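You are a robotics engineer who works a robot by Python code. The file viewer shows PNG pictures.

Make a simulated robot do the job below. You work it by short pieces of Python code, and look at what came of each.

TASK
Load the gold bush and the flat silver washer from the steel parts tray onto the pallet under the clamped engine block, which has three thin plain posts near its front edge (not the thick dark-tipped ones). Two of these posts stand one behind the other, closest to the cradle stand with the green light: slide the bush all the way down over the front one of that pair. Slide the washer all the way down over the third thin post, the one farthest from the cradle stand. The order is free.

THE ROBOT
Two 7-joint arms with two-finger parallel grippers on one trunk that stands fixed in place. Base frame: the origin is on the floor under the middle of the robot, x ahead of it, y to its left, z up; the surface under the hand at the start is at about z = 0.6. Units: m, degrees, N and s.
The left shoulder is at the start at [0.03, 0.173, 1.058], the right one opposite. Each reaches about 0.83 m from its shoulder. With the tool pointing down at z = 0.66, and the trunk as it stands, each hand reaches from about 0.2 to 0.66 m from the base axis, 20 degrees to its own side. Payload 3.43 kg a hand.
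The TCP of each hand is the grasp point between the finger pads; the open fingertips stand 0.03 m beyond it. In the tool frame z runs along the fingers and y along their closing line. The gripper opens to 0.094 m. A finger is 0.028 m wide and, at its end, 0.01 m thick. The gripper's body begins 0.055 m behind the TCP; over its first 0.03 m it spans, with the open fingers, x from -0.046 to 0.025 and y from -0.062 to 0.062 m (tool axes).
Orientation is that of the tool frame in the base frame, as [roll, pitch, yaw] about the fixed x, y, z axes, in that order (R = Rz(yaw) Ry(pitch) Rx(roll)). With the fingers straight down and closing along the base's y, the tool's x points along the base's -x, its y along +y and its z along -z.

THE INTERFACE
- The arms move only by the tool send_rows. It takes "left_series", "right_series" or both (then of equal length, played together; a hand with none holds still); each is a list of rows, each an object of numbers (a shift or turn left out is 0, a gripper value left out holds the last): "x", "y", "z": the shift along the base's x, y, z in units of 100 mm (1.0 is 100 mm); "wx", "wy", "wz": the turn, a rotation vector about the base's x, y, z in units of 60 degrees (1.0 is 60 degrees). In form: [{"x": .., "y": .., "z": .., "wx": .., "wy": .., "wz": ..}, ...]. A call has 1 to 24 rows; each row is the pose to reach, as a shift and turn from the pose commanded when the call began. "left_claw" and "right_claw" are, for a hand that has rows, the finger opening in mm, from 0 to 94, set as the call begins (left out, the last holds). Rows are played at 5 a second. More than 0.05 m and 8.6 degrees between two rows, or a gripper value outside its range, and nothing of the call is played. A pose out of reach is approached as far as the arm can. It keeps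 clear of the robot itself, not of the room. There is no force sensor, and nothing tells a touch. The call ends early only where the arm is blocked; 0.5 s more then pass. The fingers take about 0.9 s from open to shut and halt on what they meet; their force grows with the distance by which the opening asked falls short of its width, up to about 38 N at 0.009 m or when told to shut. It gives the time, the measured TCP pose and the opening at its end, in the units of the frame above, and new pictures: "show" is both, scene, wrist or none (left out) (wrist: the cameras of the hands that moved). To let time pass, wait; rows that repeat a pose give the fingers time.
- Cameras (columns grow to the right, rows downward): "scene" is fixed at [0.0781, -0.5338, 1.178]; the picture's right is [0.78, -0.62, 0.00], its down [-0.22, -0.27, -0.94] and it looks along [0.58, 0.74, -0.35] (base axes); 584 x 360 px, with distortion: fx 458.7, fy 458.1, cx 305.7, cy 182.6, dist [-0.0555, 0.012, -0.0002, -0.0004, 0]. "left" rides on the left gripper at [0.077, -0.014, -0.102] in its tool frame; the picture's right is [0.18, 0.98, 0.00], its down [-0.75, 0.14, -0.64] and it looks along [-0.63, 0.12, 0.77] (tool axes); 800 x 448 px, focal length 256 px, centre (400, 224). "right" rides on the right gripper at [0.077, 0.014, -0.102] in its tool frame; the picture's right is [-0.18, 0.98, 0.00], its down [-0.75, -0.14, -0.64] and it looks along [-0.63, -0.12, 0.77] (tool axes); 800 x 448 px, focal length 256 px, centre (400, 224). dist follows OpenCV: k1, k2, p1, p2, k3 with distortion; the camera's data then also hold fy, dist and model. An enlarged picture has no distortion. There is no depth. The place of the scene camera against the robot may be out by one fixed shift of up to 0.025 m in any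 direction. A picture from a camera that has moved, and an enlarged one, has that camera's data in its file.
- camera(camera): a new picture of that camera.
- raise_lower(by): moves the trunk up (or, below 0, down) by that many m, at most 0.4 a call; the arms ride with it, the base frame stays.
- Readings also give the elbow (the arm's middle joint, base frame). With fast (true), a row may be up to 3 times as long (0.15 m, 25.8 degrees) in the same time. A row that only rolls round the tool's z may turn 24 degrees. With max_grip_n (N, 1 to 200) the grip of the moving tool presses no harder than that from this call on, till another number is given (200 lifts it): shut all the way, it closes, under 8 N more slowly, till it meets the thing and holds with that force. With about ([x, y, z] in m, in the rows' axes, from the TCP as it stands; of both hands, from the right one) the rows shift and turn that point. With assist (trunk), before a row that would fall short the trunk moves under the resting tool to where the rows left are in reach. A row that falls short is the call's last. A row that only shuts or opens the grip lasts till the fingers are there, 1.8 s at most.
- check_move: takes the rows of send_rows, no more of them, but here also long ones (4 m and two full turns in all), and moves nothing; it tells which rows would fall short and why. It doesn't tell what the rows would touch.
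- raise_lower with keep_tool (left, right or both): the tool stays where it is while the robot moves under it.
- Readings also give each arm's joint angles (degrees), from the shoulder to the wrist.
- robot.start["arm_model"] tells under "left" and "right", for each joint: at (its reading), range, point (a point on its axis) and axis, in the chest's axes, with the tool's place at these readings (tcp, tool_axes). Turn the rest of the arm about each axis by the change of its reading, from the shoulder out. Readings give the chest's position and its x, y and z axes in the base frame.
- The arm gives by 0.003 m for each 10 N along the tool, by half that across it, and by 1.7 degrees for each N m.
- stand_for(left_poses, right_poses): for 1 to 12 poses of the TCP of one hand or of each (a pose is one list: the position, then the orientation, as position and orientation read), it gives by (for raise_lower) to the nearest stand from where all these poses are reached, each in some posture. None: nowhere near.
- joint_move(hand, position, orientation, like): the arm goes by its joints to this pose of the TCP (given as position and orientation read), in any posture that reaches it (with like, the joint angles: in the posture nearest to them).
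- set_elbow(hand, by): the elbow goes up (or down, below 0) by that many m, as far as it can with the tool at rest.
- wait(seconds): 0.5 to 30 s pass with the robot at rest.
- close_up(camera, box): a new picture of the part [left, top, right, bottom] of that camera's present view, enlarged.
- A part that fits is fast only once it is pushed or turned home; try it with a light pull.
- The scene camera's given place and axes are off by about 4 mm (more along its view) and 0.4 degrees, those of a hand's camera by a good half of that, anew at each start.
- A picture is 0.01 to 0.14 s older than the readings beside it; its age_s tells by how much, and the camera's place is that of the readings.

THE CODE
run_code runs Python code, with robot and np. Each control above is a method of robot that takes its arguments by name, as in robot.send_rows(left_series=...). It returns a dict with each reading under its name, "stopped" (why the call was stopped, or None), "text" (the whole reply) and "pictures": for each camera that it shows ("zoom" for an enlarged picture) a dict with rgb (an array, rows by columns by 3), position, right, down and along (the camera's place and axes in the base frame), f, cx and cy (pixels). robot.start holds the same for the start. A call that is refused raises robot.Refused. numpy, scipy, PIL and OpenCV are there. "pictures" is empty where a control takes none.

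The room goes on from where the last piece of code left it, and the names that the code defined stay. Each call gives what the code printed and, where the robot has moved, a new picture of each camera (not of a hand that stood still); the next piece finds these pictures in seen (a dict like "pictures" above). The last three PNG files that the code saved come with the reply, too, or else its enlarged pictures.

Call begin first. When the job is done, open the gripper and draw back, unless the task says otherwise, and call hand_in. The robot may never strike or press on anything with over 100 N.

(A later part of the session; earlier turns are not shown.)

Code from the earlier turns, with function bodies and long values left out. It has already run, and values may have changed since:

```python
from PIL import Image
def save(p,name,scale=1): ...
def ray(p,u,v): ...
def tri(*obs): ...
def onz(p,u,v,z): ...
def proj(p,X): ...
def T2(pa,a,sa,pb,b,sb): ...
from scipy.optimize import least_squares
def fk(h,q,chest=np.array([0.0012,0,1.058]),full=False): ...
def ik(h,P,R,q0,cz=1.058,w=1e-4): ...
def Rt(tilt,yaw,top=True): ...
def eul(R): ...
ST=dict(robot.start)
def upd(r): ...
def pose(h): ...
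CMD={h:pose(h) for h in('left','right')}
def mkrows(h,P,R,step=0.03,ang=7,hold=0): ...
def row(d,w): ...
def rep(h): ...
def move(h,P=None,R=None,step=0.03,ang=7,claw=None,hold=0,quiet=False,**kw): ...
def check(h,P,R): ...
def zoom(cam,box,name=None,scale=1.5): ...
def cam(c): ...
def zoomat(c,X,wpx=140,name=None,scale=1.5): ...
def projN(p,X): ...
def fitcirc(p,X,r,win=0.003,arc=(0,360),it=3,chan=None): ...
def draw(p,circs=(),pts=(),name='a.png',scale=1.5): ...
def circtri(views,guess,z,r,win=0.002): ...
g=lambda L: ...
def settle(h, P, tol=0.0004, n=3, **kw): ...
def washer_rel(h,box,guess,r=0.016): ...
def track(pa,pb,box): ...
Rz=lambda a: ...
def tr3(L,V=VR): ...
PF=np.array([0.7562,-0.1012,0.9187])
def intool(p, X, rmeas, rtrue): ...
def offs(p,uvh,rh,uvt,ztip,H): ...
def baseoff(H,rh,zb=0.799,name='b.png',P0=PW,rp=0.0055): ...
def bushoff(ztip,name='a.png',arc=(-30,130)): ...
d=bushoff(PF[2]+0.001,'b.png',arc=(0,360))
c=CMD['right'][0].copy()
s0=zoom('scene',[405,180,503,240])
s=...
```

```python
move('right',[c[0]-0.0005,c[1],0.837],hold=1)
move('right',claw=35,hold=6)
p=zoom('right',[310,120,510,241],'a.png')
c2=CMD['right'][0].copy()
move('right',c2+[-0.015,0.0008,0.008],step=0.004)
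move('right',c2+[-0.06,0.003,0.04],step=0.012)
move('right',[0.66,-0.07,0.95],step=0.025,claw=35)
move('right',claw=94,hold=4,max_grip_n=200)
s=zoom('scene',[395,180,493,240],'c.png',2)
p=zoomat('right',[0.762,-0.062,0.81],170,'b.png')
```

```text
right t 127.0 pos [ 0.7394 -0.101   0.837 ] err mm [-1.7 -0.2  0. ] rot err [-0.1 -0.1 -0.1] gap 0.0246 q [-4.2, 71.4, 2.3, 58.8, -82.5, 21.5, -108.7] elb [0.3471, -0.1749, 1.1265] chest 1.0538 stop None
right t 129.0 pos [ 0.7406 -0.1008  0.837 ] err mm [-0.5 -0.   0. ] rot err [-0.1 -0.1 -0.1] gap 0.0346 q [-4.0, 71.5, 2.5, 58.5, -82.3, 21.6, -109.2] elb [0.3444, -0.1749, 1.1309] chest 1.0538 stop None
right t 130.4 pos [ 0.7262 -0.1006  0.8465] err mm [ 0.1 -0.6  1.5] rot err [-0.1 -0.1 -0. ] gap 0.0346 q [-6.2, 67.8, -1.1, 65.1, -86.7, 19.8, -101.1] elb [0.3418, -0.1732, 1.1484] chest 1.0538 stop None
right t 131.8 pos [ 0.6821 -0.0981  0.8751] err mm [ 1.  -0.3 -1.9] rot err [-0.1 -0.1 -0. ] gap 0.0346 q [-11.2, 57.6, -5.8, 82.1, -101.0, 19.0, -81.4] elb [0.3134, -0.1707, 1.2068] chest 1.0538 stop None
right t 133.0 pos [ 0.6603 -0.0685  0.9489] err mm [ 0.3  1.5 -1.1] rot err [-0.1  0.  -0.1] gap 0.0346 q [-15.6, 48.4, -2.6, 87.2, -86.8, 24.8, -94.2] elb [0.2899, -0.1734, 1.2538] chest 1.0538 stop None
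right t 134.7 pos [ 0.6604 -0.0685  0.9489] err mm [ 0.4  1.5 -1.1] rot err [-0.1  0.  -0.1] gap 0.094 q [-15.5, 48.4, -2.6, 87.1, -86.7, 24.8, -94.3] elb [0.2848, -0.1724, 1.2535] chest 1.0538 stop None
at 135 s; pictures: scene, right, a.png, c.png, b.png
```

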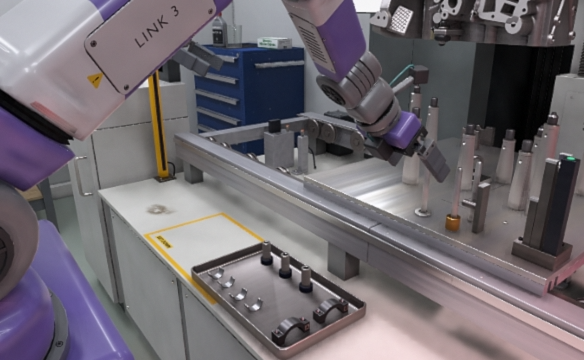

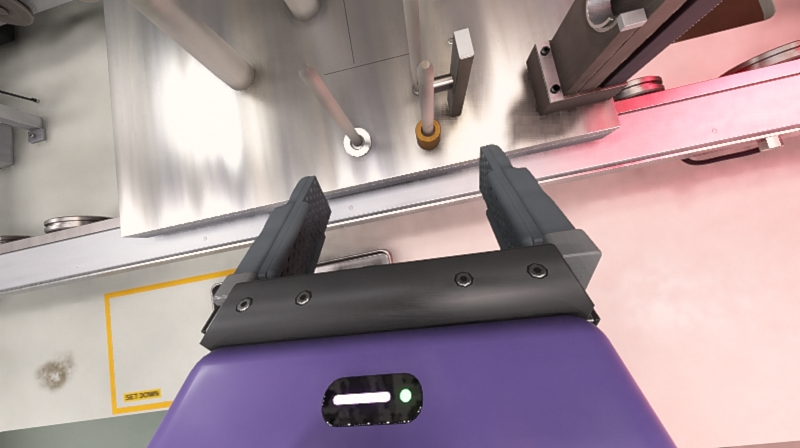

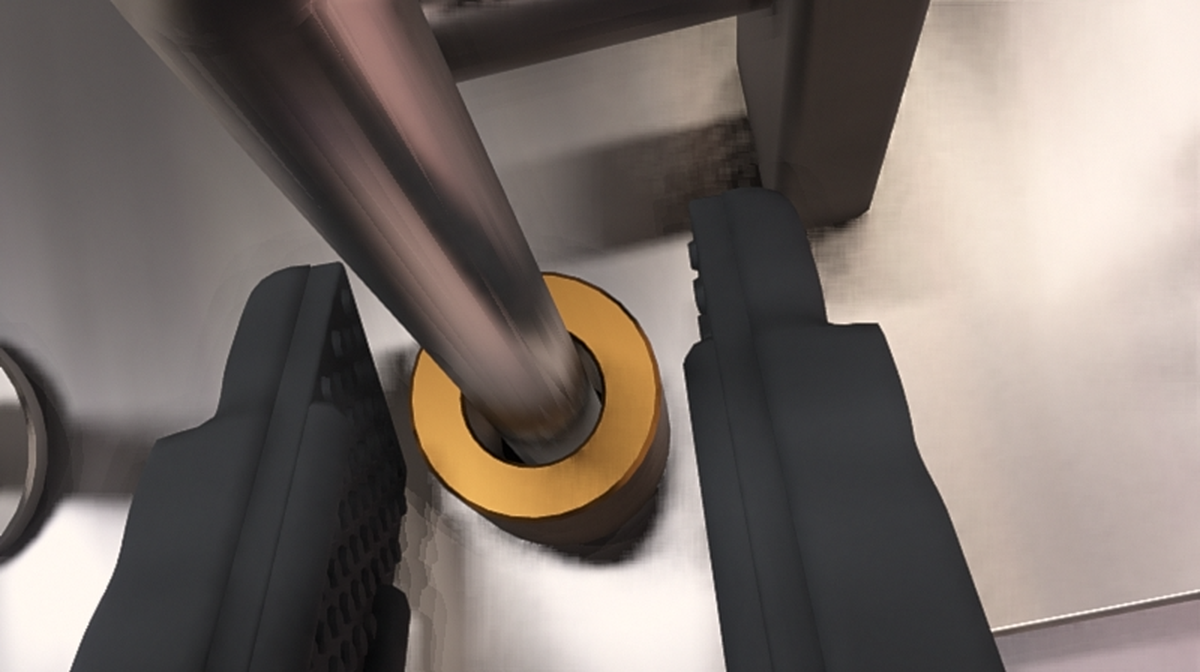

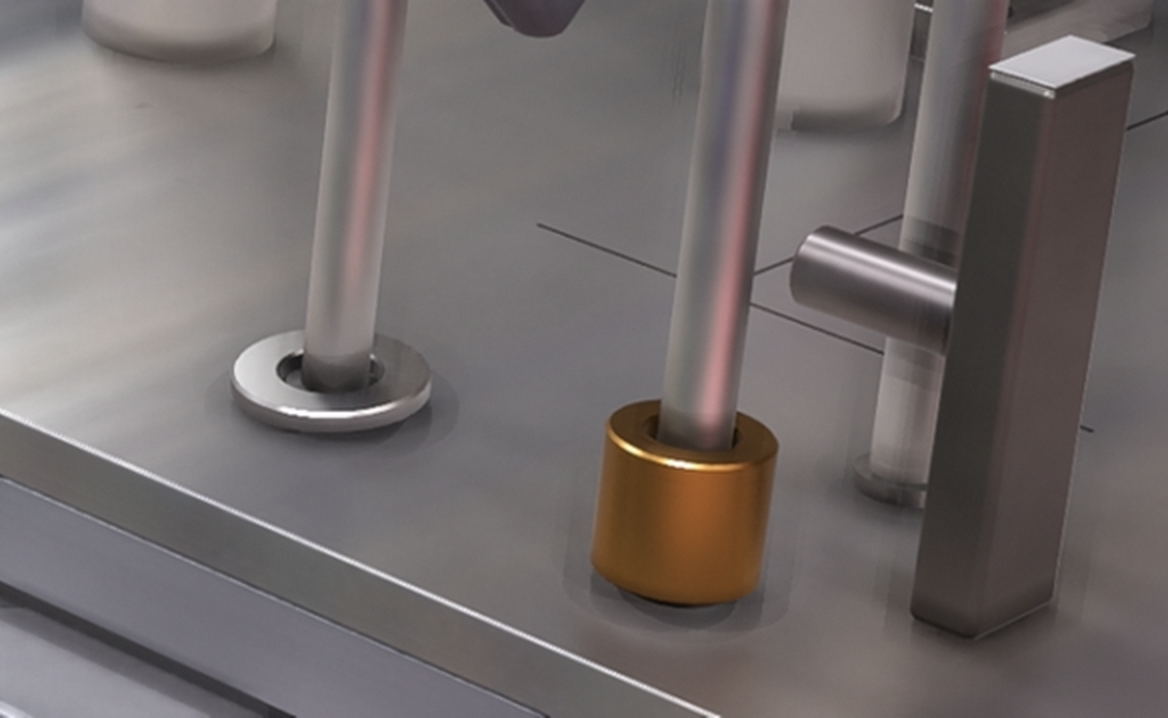

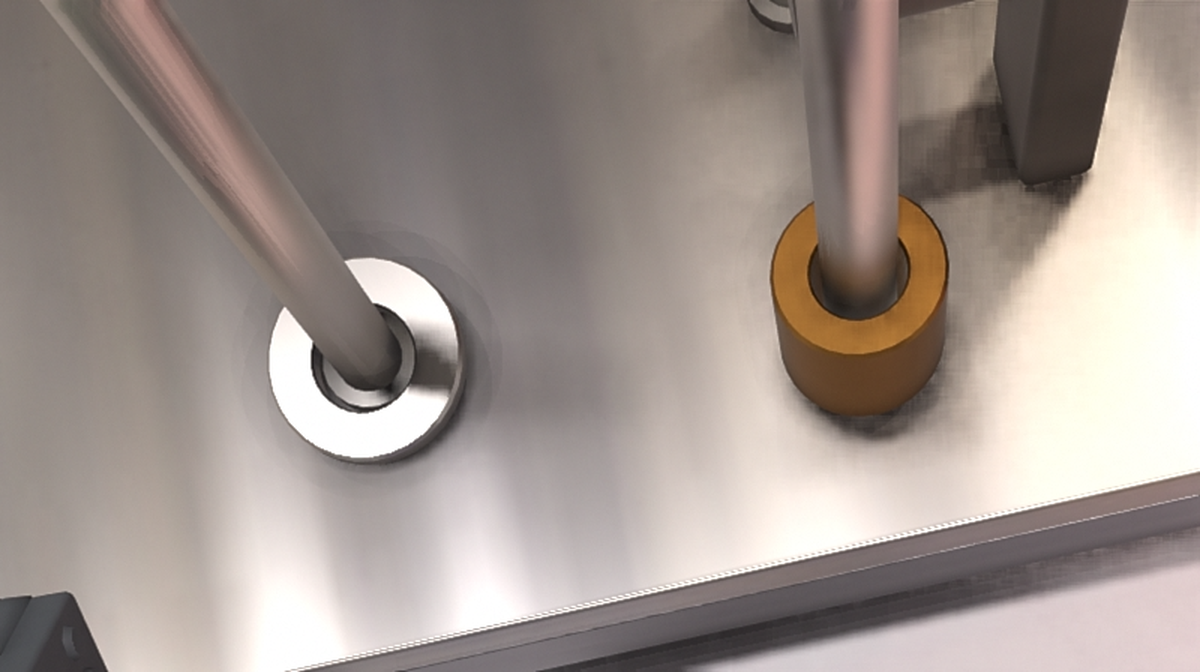

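```python
pv1=zoomat('right',[0.771,-0.0224,0.804],134,'a.png')
move('right',[0.52,-0.12,1.0],step=0.03)
check('left',[0.64,0.17,0.92],Rt(50,-50,False))
move('left',[0.56,0.28,1.0],Rt(55,-48,False),step=0.03)
move('left',[0.64,0.17,0.92],Rt(50,-50,False),step=0.025,hold=2)
pv2=zoomat('left',[0.771,-0.0224,0.804],134)
Image.fromarray(pv2['rgb'][::-1,::-1]).resize((1600,896),Image.LANCZOS).save('b.png')
sv=zoom('scene',[375,182,473,242],'c.png',2)
```

```text
right t 136.4 pos [ 0.52   -0.121   1.0001] err mm [ 0.  -1.   0.1] rot err [-0.1 -0.1 -0.2] gap 0.094 q [-18.9, 22.2, -5.4, 122.3, -105.5, 25.7, -73.4] elb [0.175, -0.2264, 1.3401] chest 1.0538 stop None
every row is in reach
left t 137.9 pos [0.5601 0.2767 0.9972] err mm [ 0.1 -3.3 -2.8] rot err [ 0.2 -0.3  0.1] gap 0.094 q [47.5, 32.8, 32.1, 92.6, 29.2, 38.1, -98.0] elb [0.177, 0.3861, 1.2455] chest 1.0538 stop None
left t 139.8 pos [0.6393 0.1703 0.921 ] err mm [-0.7  0.3  1. ] rot err [-0.   0.   0.1] gap 0.094 q [25.6, 49.8, 22.0, 79.3, 20.4, 29.2, -86.1] elb [0.2769, 0.3325, 1.1913] chest 1.0538 stop None
at 140 s; pictures: scene, right, left, a.png, b.png, c.png
```

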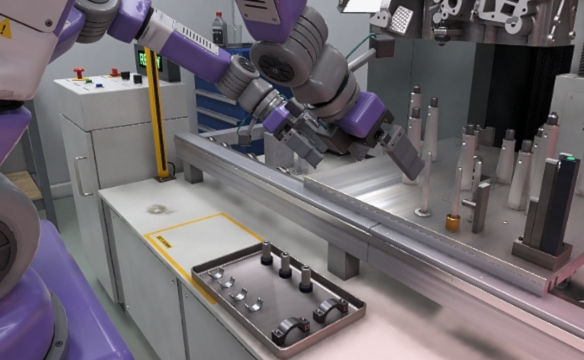

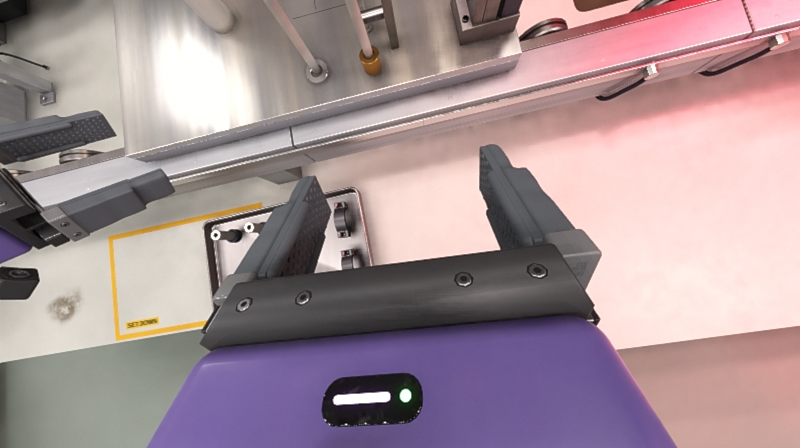

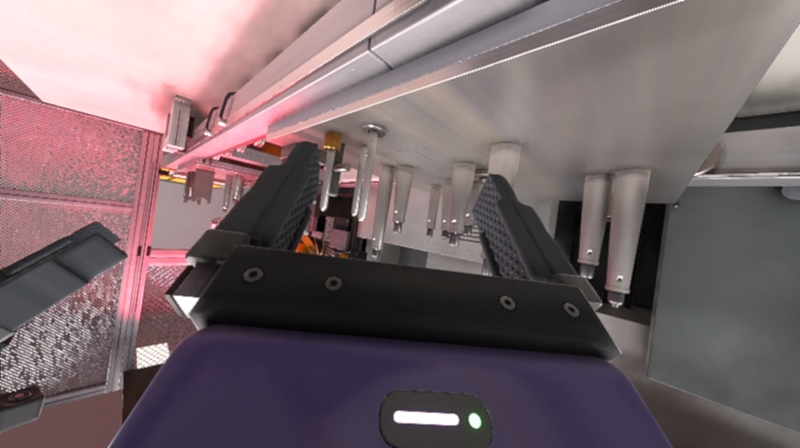

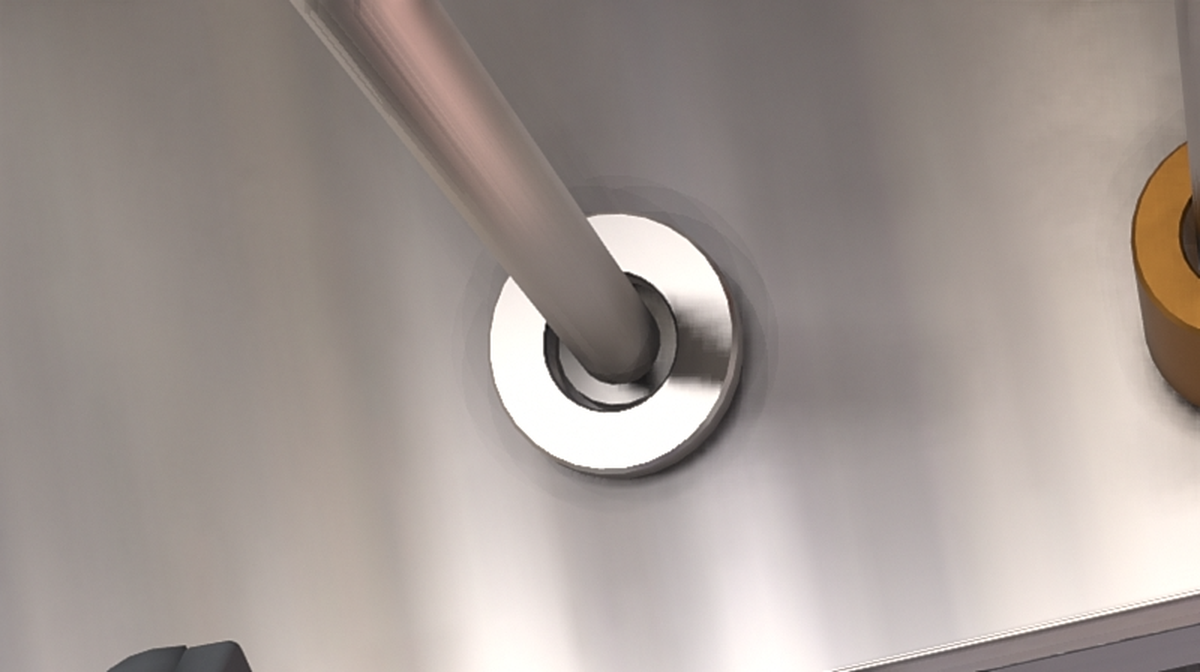

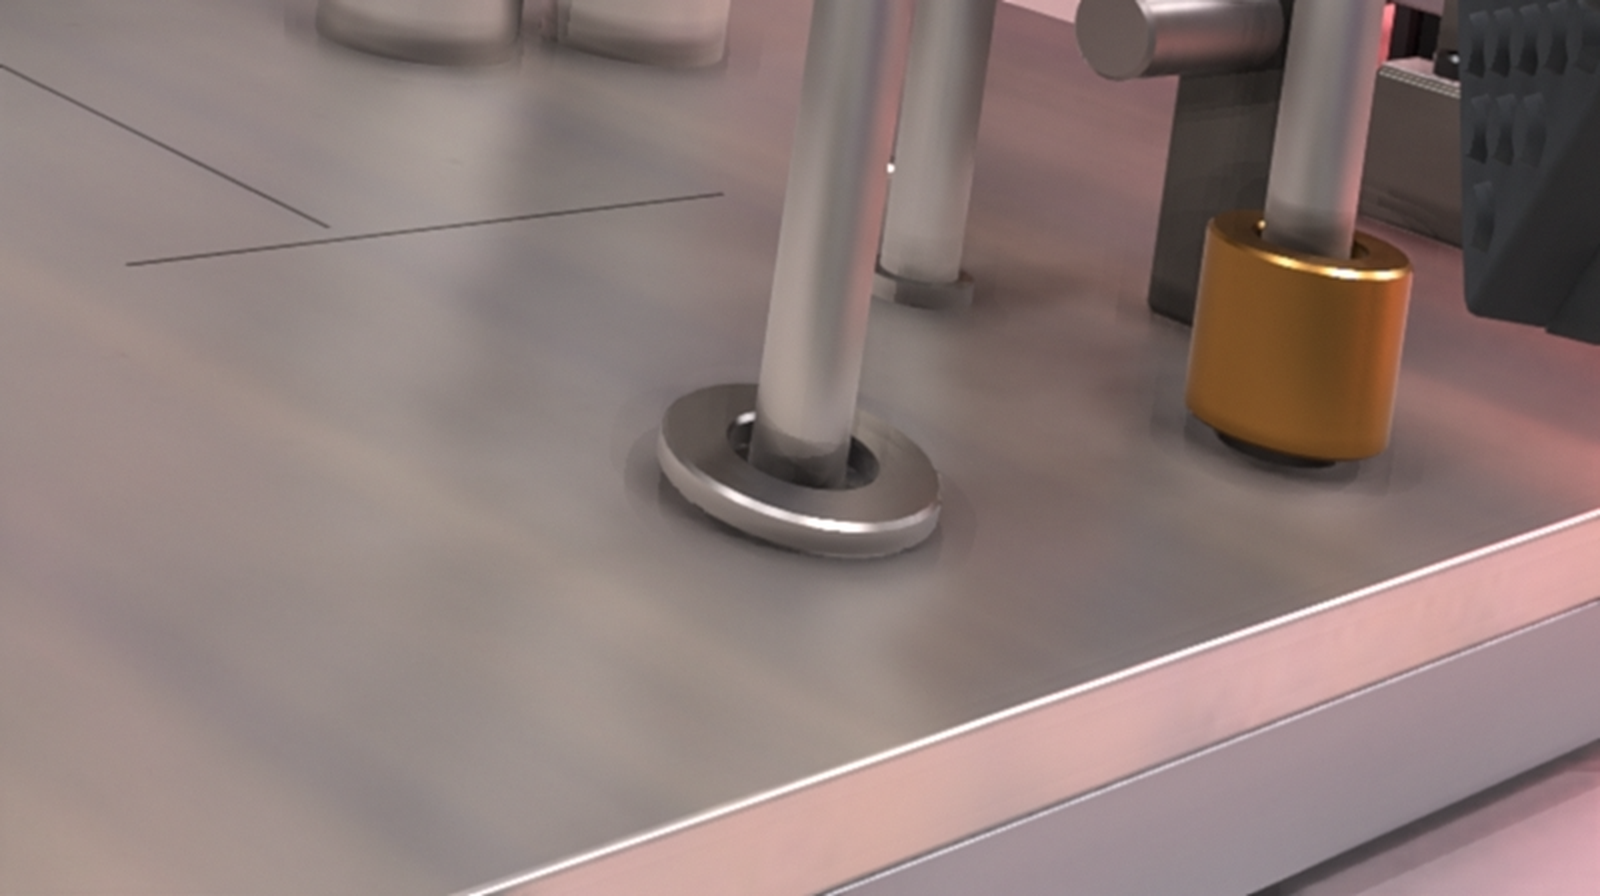

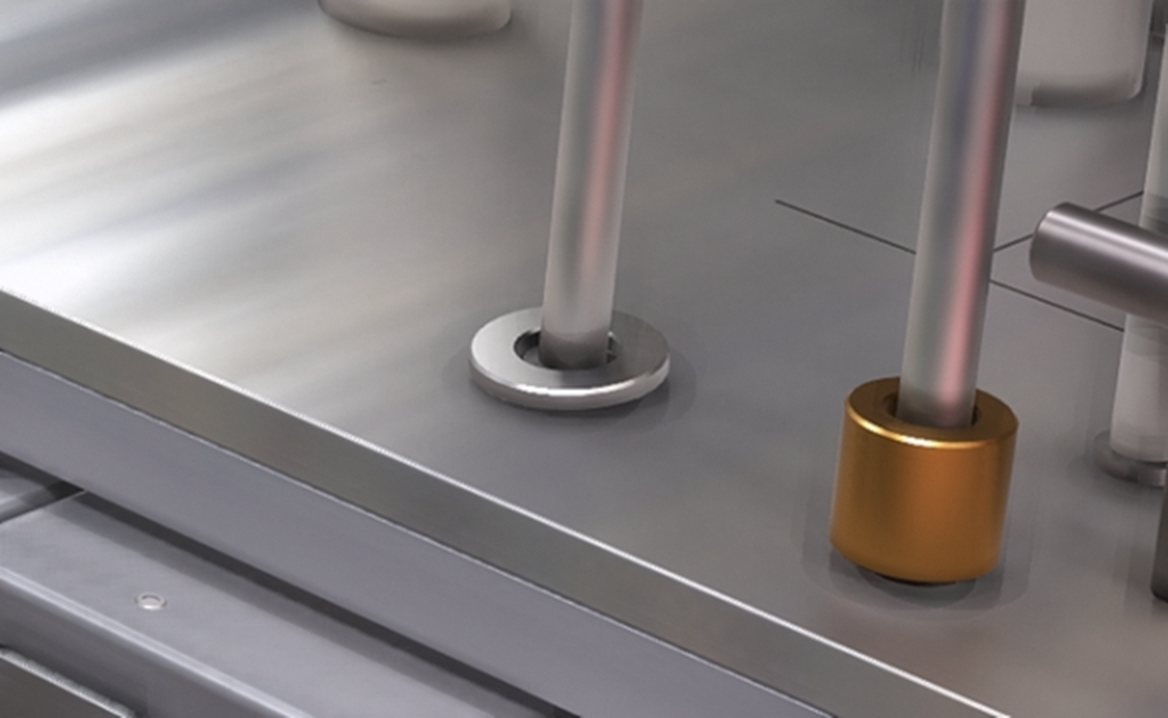

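```python
def tiltfit(p,uv,X0,r=0.0155):
    rs=[ray(p,u,v) for u,v in uv]
    def f(t):
        n=np.array([-t[3],-t[4],1.]);n/=np.linalg.norm(n);C=t[:3]
        return [np.linalg.norm(o+d*((C-o)@n)/(d@n)-C)-r for o,d in rs]
    s=least_squares(f,np.r_[X0,0,0],x_scale=[.001,.001,.001,.05,.05]);print(s.x[:3].round(4),'slope deg x,y',np.degrees(np.arctan(s.x[3:])).round(1),np.abs(s.fun).max().round(5))
L=[(663,430),(680,398),(720,385),(756,384),(860,407),(905,437),(935,472),(937,495),(915,517),(870,524),(810,516),(750,497),(700,470),(672,447)]
tiltfit(pv2,[(800-u/2,448-v/2) for u,v in L],[0.769,-0.022,0.805])
Sx=[(471,350),(490,321),(530,308),(615,310),(650,324),(669,350),(655,371),(610,385),(560,390),(515,385),(483,371)]
tiltfit(sv,[(u/2,v/2) for u,v in Sx],onz(sv,285,175,0.805))
Xo=fitcirc(pv1,onz(pv1,611/1.5,342/1.5,0.806),0.0088,0.0008,arc=(100,330));print(Xo)
Xp=fitcirc(pv1,onz(pv1,617/1.5,341/1.5,0.8025),0.0055,0.0008,arc=(150,310));print(Xp)
move('left',[0.61,0.22,0.93],step=0.025)
```

```text
[ 0.7598 -0.0083  0.8098] slope deg x,y [ 6.1 -1.9] 0.00064
[ 0.7409 -0.0514  0.8276] slope deg x,y [ 5.9 -3. ] 0.00048
(array([ 0.76895723, -0.0241808 ,  0.806     ]), np.float64(0.008799105192701091), 8.008633359485751e-05)
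(array([ 0.77052504, -0.02430073,  0.8025    ]), np.float64(0.00549357608265292), 6.0407708037510735e-05)
left t 140.8 pos [0.6102 0.2202 0.9306] err mm [0.2 0.2 0.6] rot err [ 0.  -0.   0.2] gap 0.094 q [33.8, 44.9, 24.9, 84.2, 21.1, 32.2, -90.6] elb [0.2465, 0.3628, 1.201] chest 1.0538 stop None
at 141 s; pictures: scene, left
```

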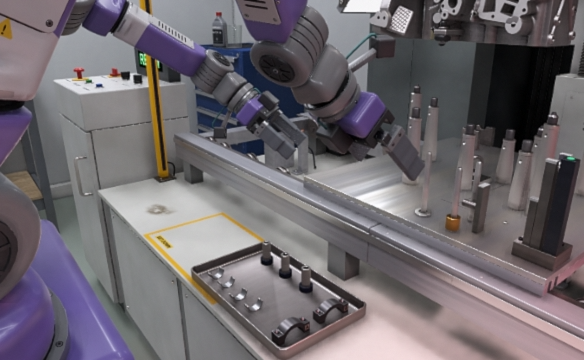

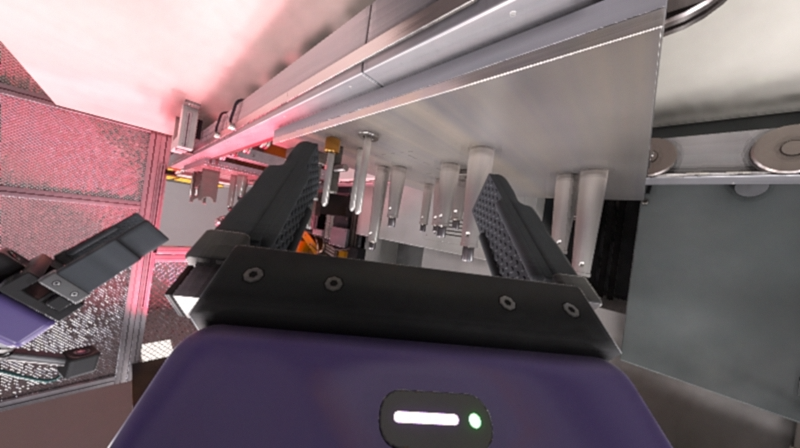

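```python
Rn=Rt(45,-8);fw=np.array([np.cos(np.radians(-8)),np.sin(np.radians(-8)),0]);Lc=np.array([-0.014,-0.0005,0.03])
PB=np.array([0.7712,-0.0225,0.7998])
def Tn(back,h): return PB-fw*back+[0,0,h]-Rn@Lc
move('right',[0.68,-0.02,0.92],Rn,step=0.03,claw=18)
move('right',Tn(0.035,0.02),Rn,step=0.015,hold=1)
move('right',Tn(0.024,0.003),Rn,step=0.004,hold=2)
def nview():
    p=zoom('right',[320,120,480,210],'a.png')
    q=zoomat('left',[0.771,-0.0224,0.808],134);Image.fromarray(q['rgb'][::-1,::-1]).resize((1200,672),Image.LANCZOS).save('b.png')
    s=zoom('scene',[375,182,473,242],'c.png',2);return p,q,s
p,q,s=nview()
Xp=fitcirc(p,PB+[0,0,0.0025],0.0055,0.002,arc=(150,300));print(Xp,'post in tool',intool(p,Xp[0],1,1))
```

```text
right t 142.6 pos [ 0.6789 -0.0212  0.9176] err mm [-1.1 -1.2 -2.4] rot err [0.1 0.4 0. ] gap 0.0177 q [-18.7, 59.5, -0.9, 75.1, -83.1, 32.1, -92.2] elb [0.3116, -0.1299, 1.2105] chest 1.0538 stop None
right t 144.1 pos [ 0.7246 -0.0162  0.8489] err mm [-0.7  0.3 -2. ] rot err [ 0.1  0.4 -0. ] gap 0.0177 q [-14.5, 74.9, 0.8, 55.5, -79.7, 31.1, -100.3] elb [0.3411, -0.1152, 1.1277] chest 1.0538 stop None
right t 145.8 pos [ 0.7364 -0.0178  0.8333] err mm [ 0.2  0.3 -0.6] rot err [ 0.1  0.1 -0. ] gap 0.0177 q [-12.9, 79.3, 2.2, 48.9, -77.9, 31.4, -104.7] elb [0.3434, -0.1122, 1.1027] chest 1.0538 stop None
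(array([ 0.7715877 , -0.02170017,  0.8023    ]), np.float64(0.0056220749968978745), 4.537363094861977e-05) post in tool [ 0.00258964 -0.00100634  0.04749073]
at 146 s; pictures: scene, right, a.png, b.png, c.png
```

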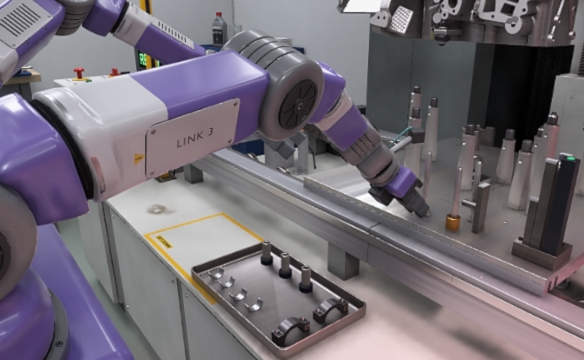

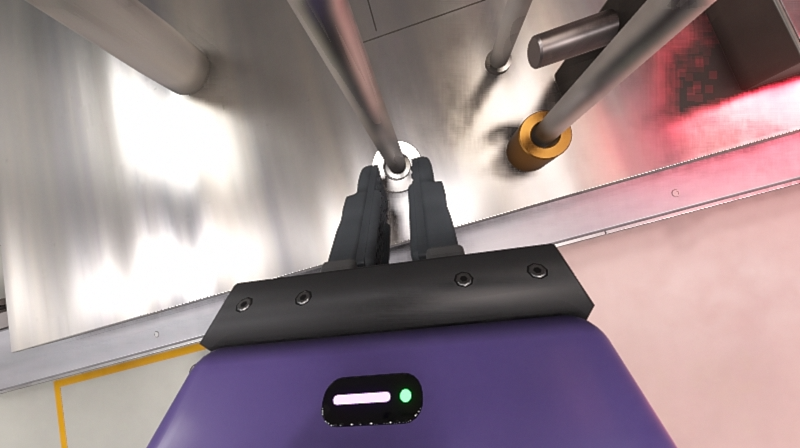

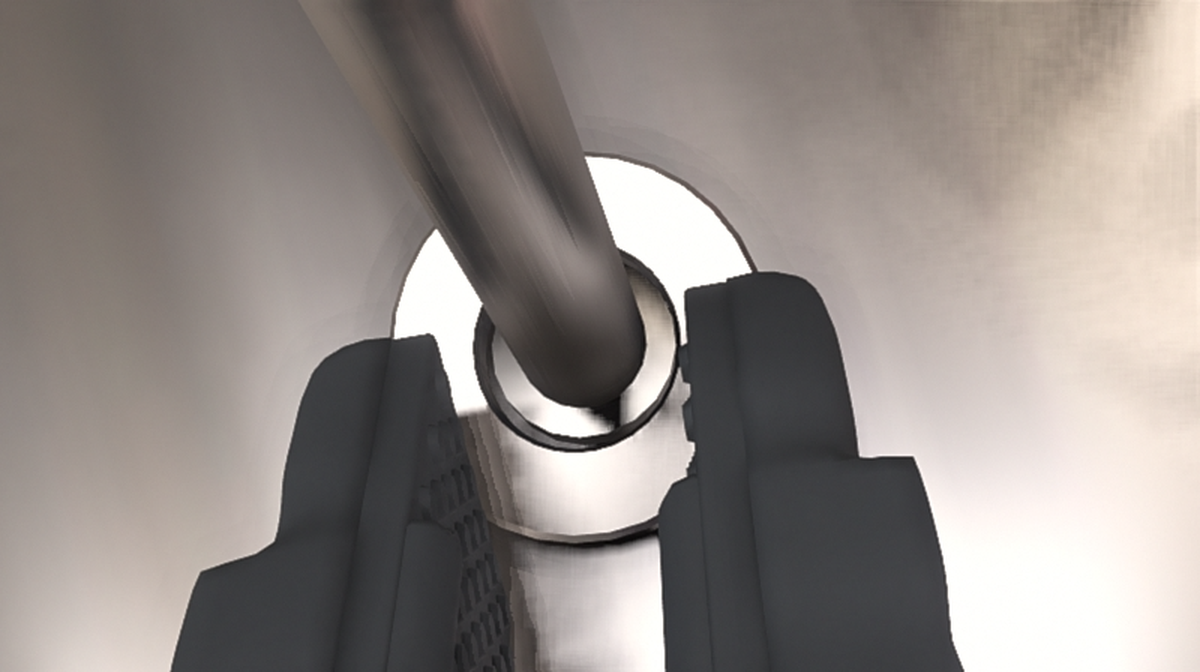

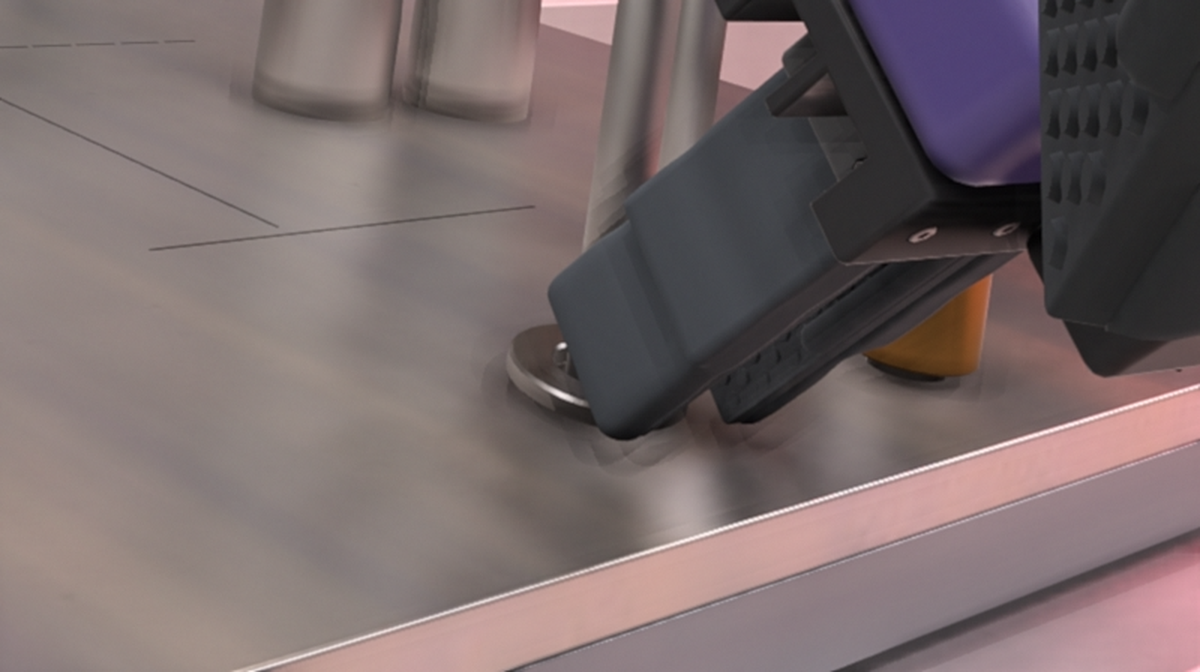

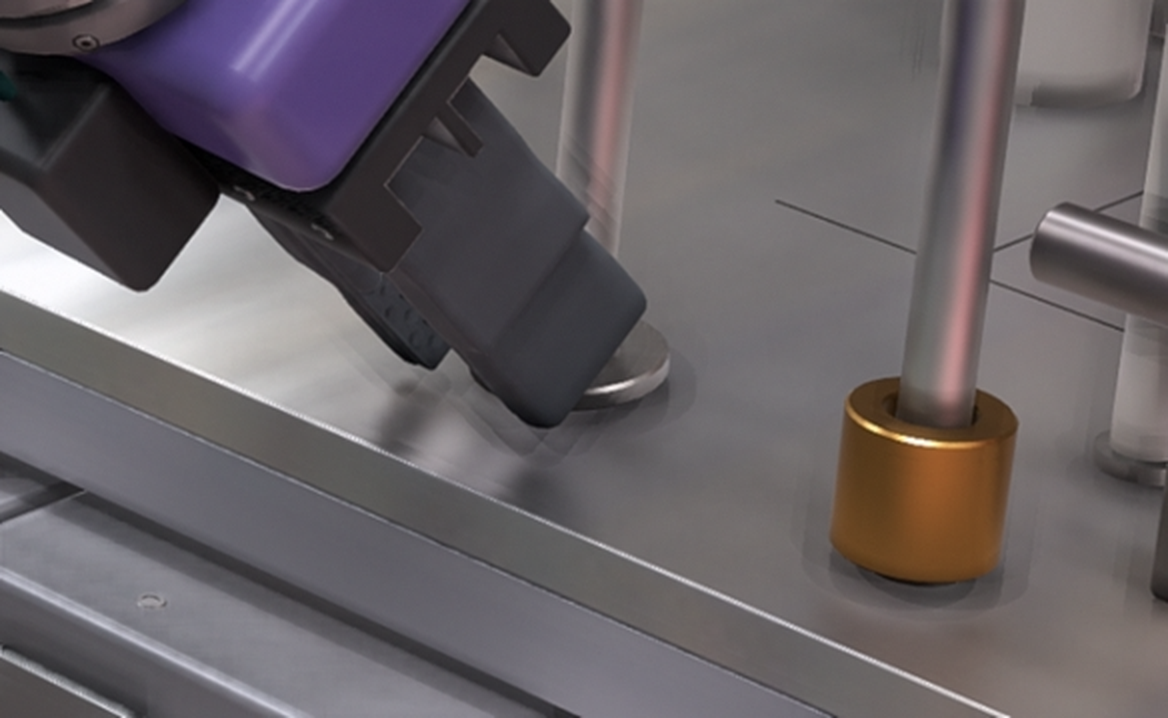

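```python
s00=s
move('right',Tn(0.019,0.0017)+[0,0.0004,0],Rn,step=0.002,hold=1)
ims=[]
for back in (0.018,0.0172,0.0164,0.0156,0.0148):
    move('right',Tn(back,0.0017)+[0,0.0004,0],Rn,hold=2,quiet=True)
    q=zoomat('left',[0.771,-0.0224,0.808],134);s=zoom('scene',[375,182,473,242])
    p=zoom('right',[320,120,480,210])
    Xp=fitcirc(p,PB+[0,0,0.0025],0.0055,0.002,arc=(150,300));Xh=fitcirc(p,[Xp[0][0]-0.0007,Xp[0][1],0.805],0.0088,0.0012,arc=(110,310))
    dd=(Xh[0]-Xp[0])*1000
    print(back,pose('right')[0],'hole-post mm',dd.round(2),round(Xh[1],5))
    ims.append(np.vstack([q['rgb'][::-1,::-1][160:320,300:540],s['rgb'][100:260,180:420]]))
    if dd[0]>-0.3: break
Image.fromarray(np.hstack(ims)).resize((len(ims)*360,480),Image.LANCZOS).save('b.png');save(p,'a.png',1.5)
```

```text
right t 146.8 pos [ 0.7406 -0.0179  0.8332] err mm [-0.5  0.5  0.6] rot err [0.2 0.1 0. ] gap 0.0177 q [-12.3, 80.7, 3.4, 45.8, -76.6, 32.2, -107.7] elb [0.3464, -0.1121, 1.093] chest 1.0538 stop None
0.018 [ 0.7406 -0.0179  0.8333] hole-post mm [-1.14  0.35  2.7 ] 0.00883
0.0172 [ 0.7429 -0.0197  0.8339] hole-post mm [-1.04  0.5   2.7 ] 0.00834
0.0164 [ 0.7442 -0.0196  0.8328] hole-post mm [-0.73 -0.23  2.7 ] 0.00802
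0.0156 [ 0.7442 -0.0196  0.8328] hole-post mm [-0.49  0.08  2.7 ] 0.00833
0.0148 [ 0.7443 -0.0173  0.8339] hole-post mm [-0.18  0.19  2.7 ] 0.00837
at 150 s; pictures: scene, right, b.png, a.png
```

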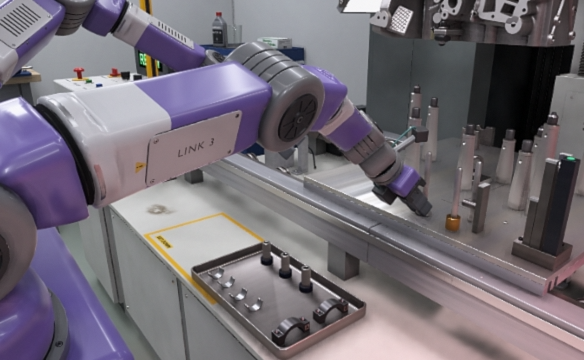

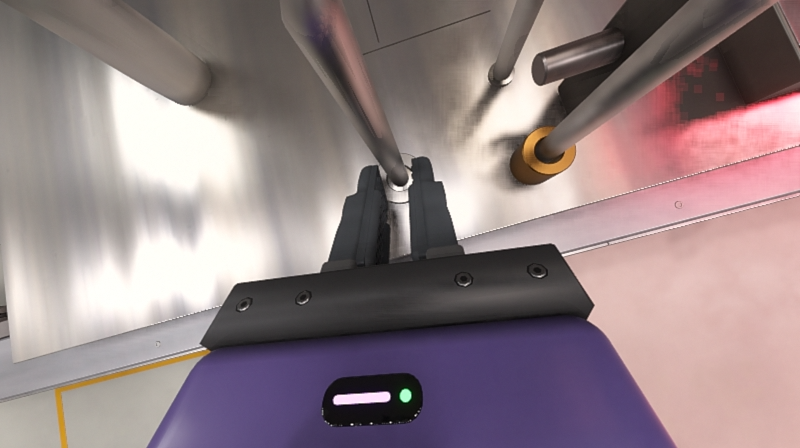

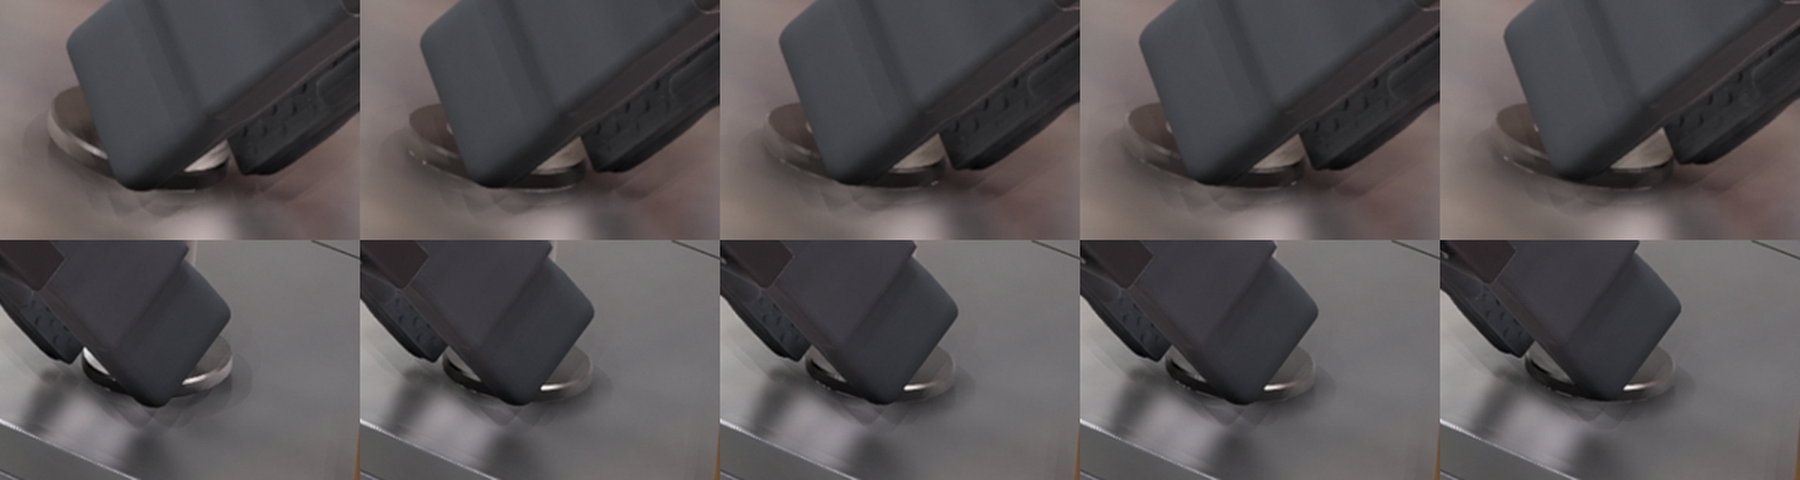

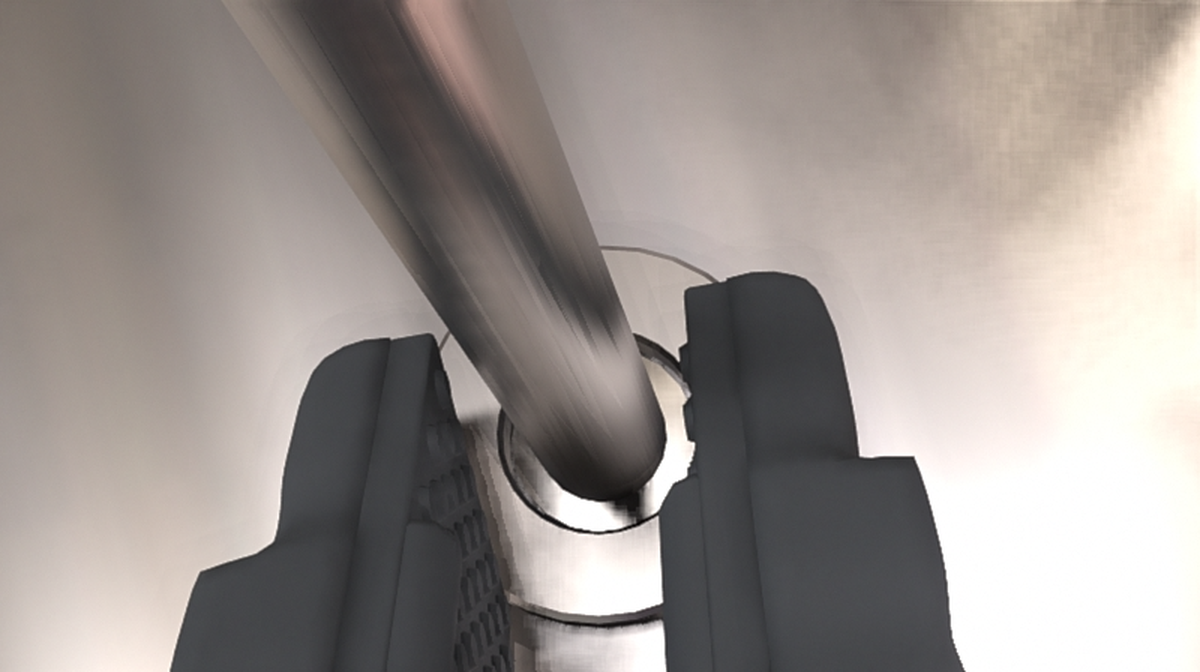

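```python
move('right',Tn(0.025,0.005),Rn,step=0.003)
move('right',Tn(0.07,0.05),Rn,step=0.015)
move('right',[0.62,-0.05,0.96],Rt(45,0),step=0.03)
move('right',[0.50,-0.16,1.03],step=0.03,claw=94,hold=1)
upd(robot.wait(seconds=2))
pv2=zoomat('left',[0.765,-0.05,0.808],134)
Image.fromarray(pv2['rgb'][::-1,::-1]).resize((1600,896),Image.LANCZOS).save('b.png')
sv=zoom('scene',[375,182,473,242],'c.png',2)
st=zoom('scene',[180,230,380,360],'a.png',1.6)
```

```text
right t 151.6 pos [ 0.7342 -0.0179  0.8376] err mm [-1.   0.   1.7] rot err [0.2 0.1 0. ] gap 0.0177 q [-13.2, 78.5, 1.8, 50.0, -78.0, 31.3, -104.1] elb [0.3455, -0.1115, 1.1073] chest 1.0538 stop None
right t 153.1 pos [ 0.6904 -0.0116  0.8802] err mm [-0.2  0.1 -0.7] rot err [0.2 0.1 0. ] gap 0.0177 q [-19.1, 65.8, -3.3, 70.0, -83.6, 30.0, -90.2] elb [0.321, -0.1135, 1.1849] chest 1.0538 stop None
right t 154.4 pos [ 0.6186 -0.0504  0.9595] err mm [-1.4 -0.4 -0.5] rot err [ 0.1 -0.1  0.1] gap 0.0177 q [-19.9, 43.0, -4.5, 97.2, -93.8, 23.4, -85.5] elb [0.2616, -0.1675, 1.2795] chest 1.0535 stop None
right t 156.2 pos [ 0.5007 -0.1605  1.0309] err mm [ 0.7 -0.5  0.9] rot err [ 0.  -0.2  0.1] gap 0.0941 q [-17.1, 12.5, -8.6, 125.7, -97.6, 18.9, -88.9] elb [0.1301, -0.2538, 1.3491] chest 1.0535 stop None
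at 158 s; pictures: scene, right, b.png, c.png, a.png
```

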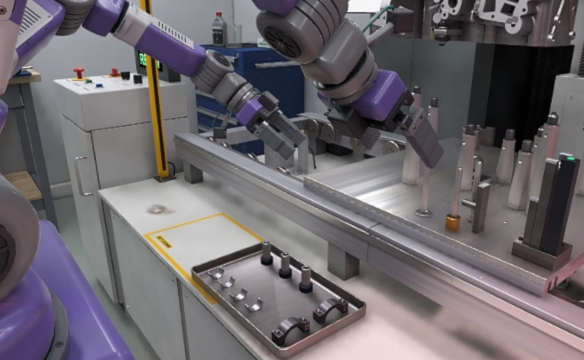

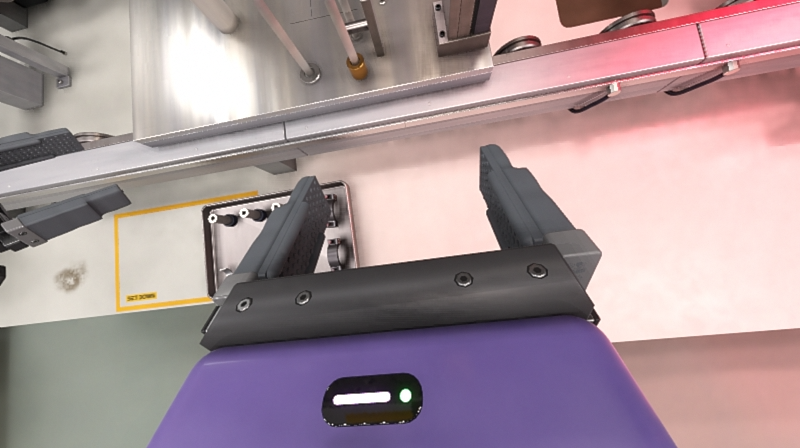

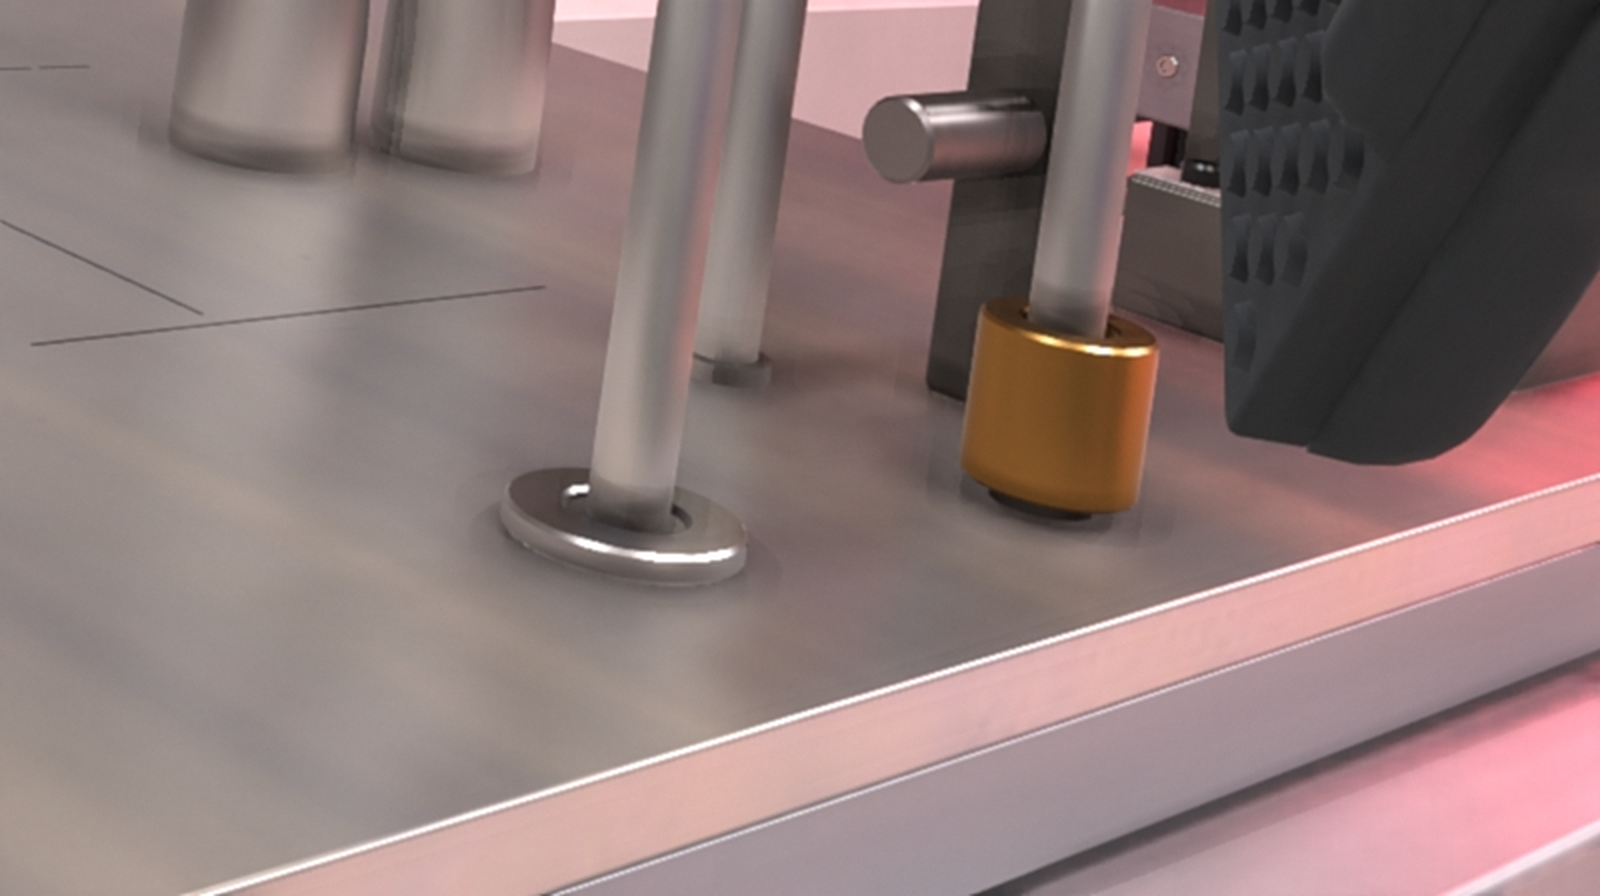

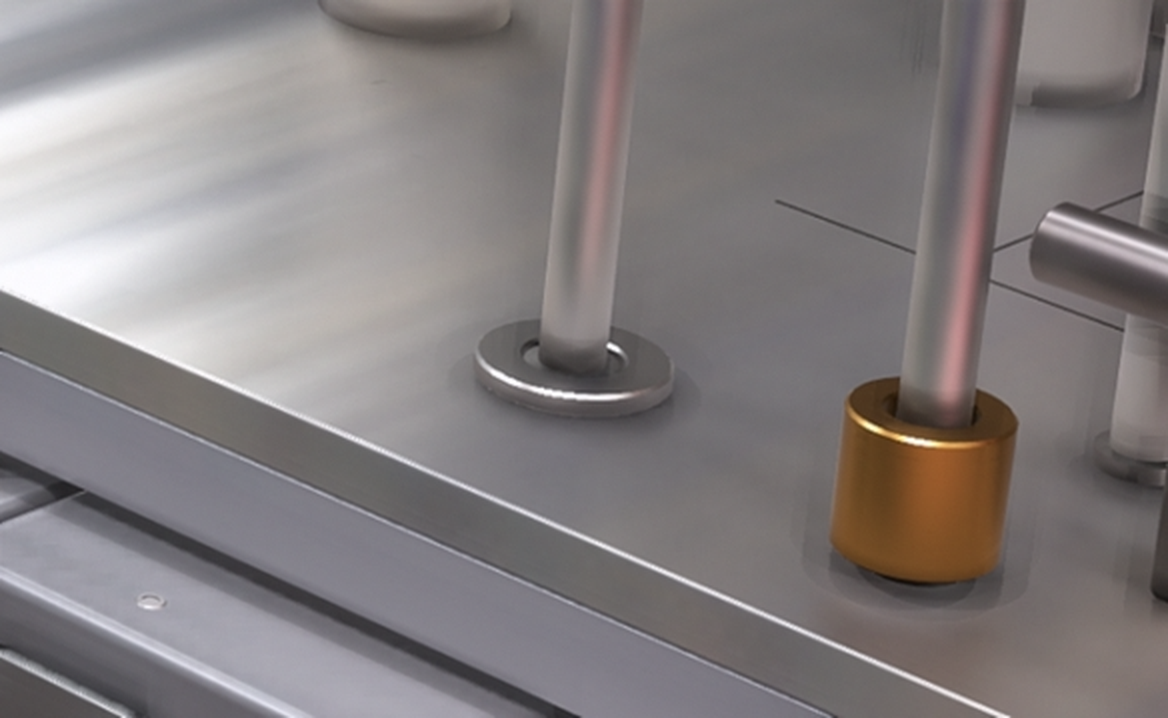

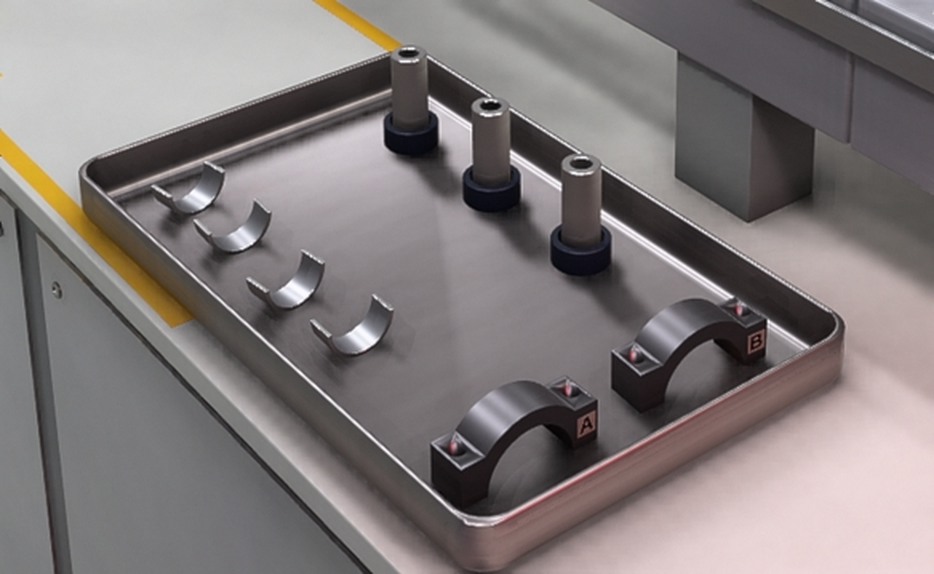

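```python
Sx=[(476,356),(492,331),(525,319),(615,325),(655,343),(673,370),(660,390),(615,398),(565,396),(520,387),(486,372)]
tiltfit(sv,[(u/2,v/2) for u,v in Sx],onz(sv,287,180,0.805))
move('left',[0.52,0.33,1.03],step=0.03,hold=1)
print(ST['left_finger_gap'],ST['right_finger_gap'])
```

```text
[ 0.7375 -0.0553  0.828 ] slope deg x,y [0.7 0.1] 0.00064
left t 159.8 pos [0.5203 0.3304 1.0302] err mm [0.3 0.4 0.2] rot err [-0.  -0.1  0.1] gap 0.094 q [50.5, 25.8, 28.5, 89.5, 24.9, 50.8, -95.1] elb [0.1504, 0.3812, 1.2753] chest 1.0535 stop None
0.094 0.0941
at 160 s; pictures: scene, left
```

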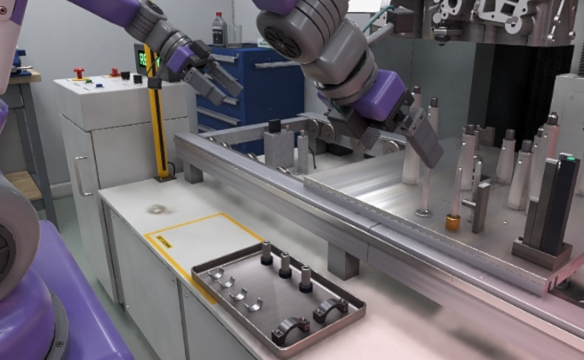

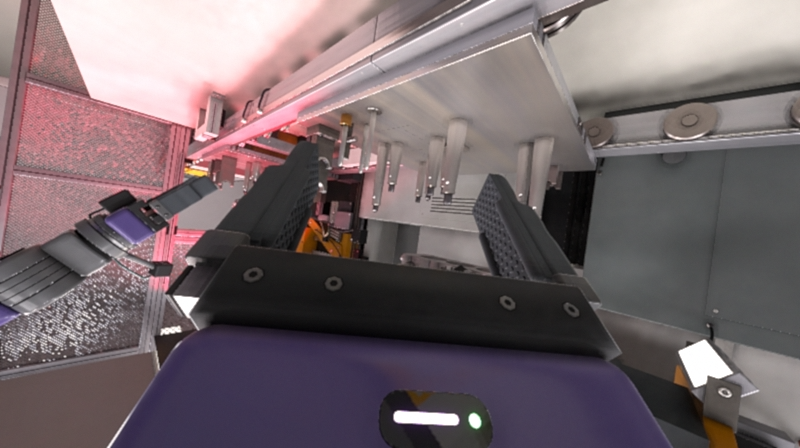

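Request:
hand_in()

```text
Handed in.
```

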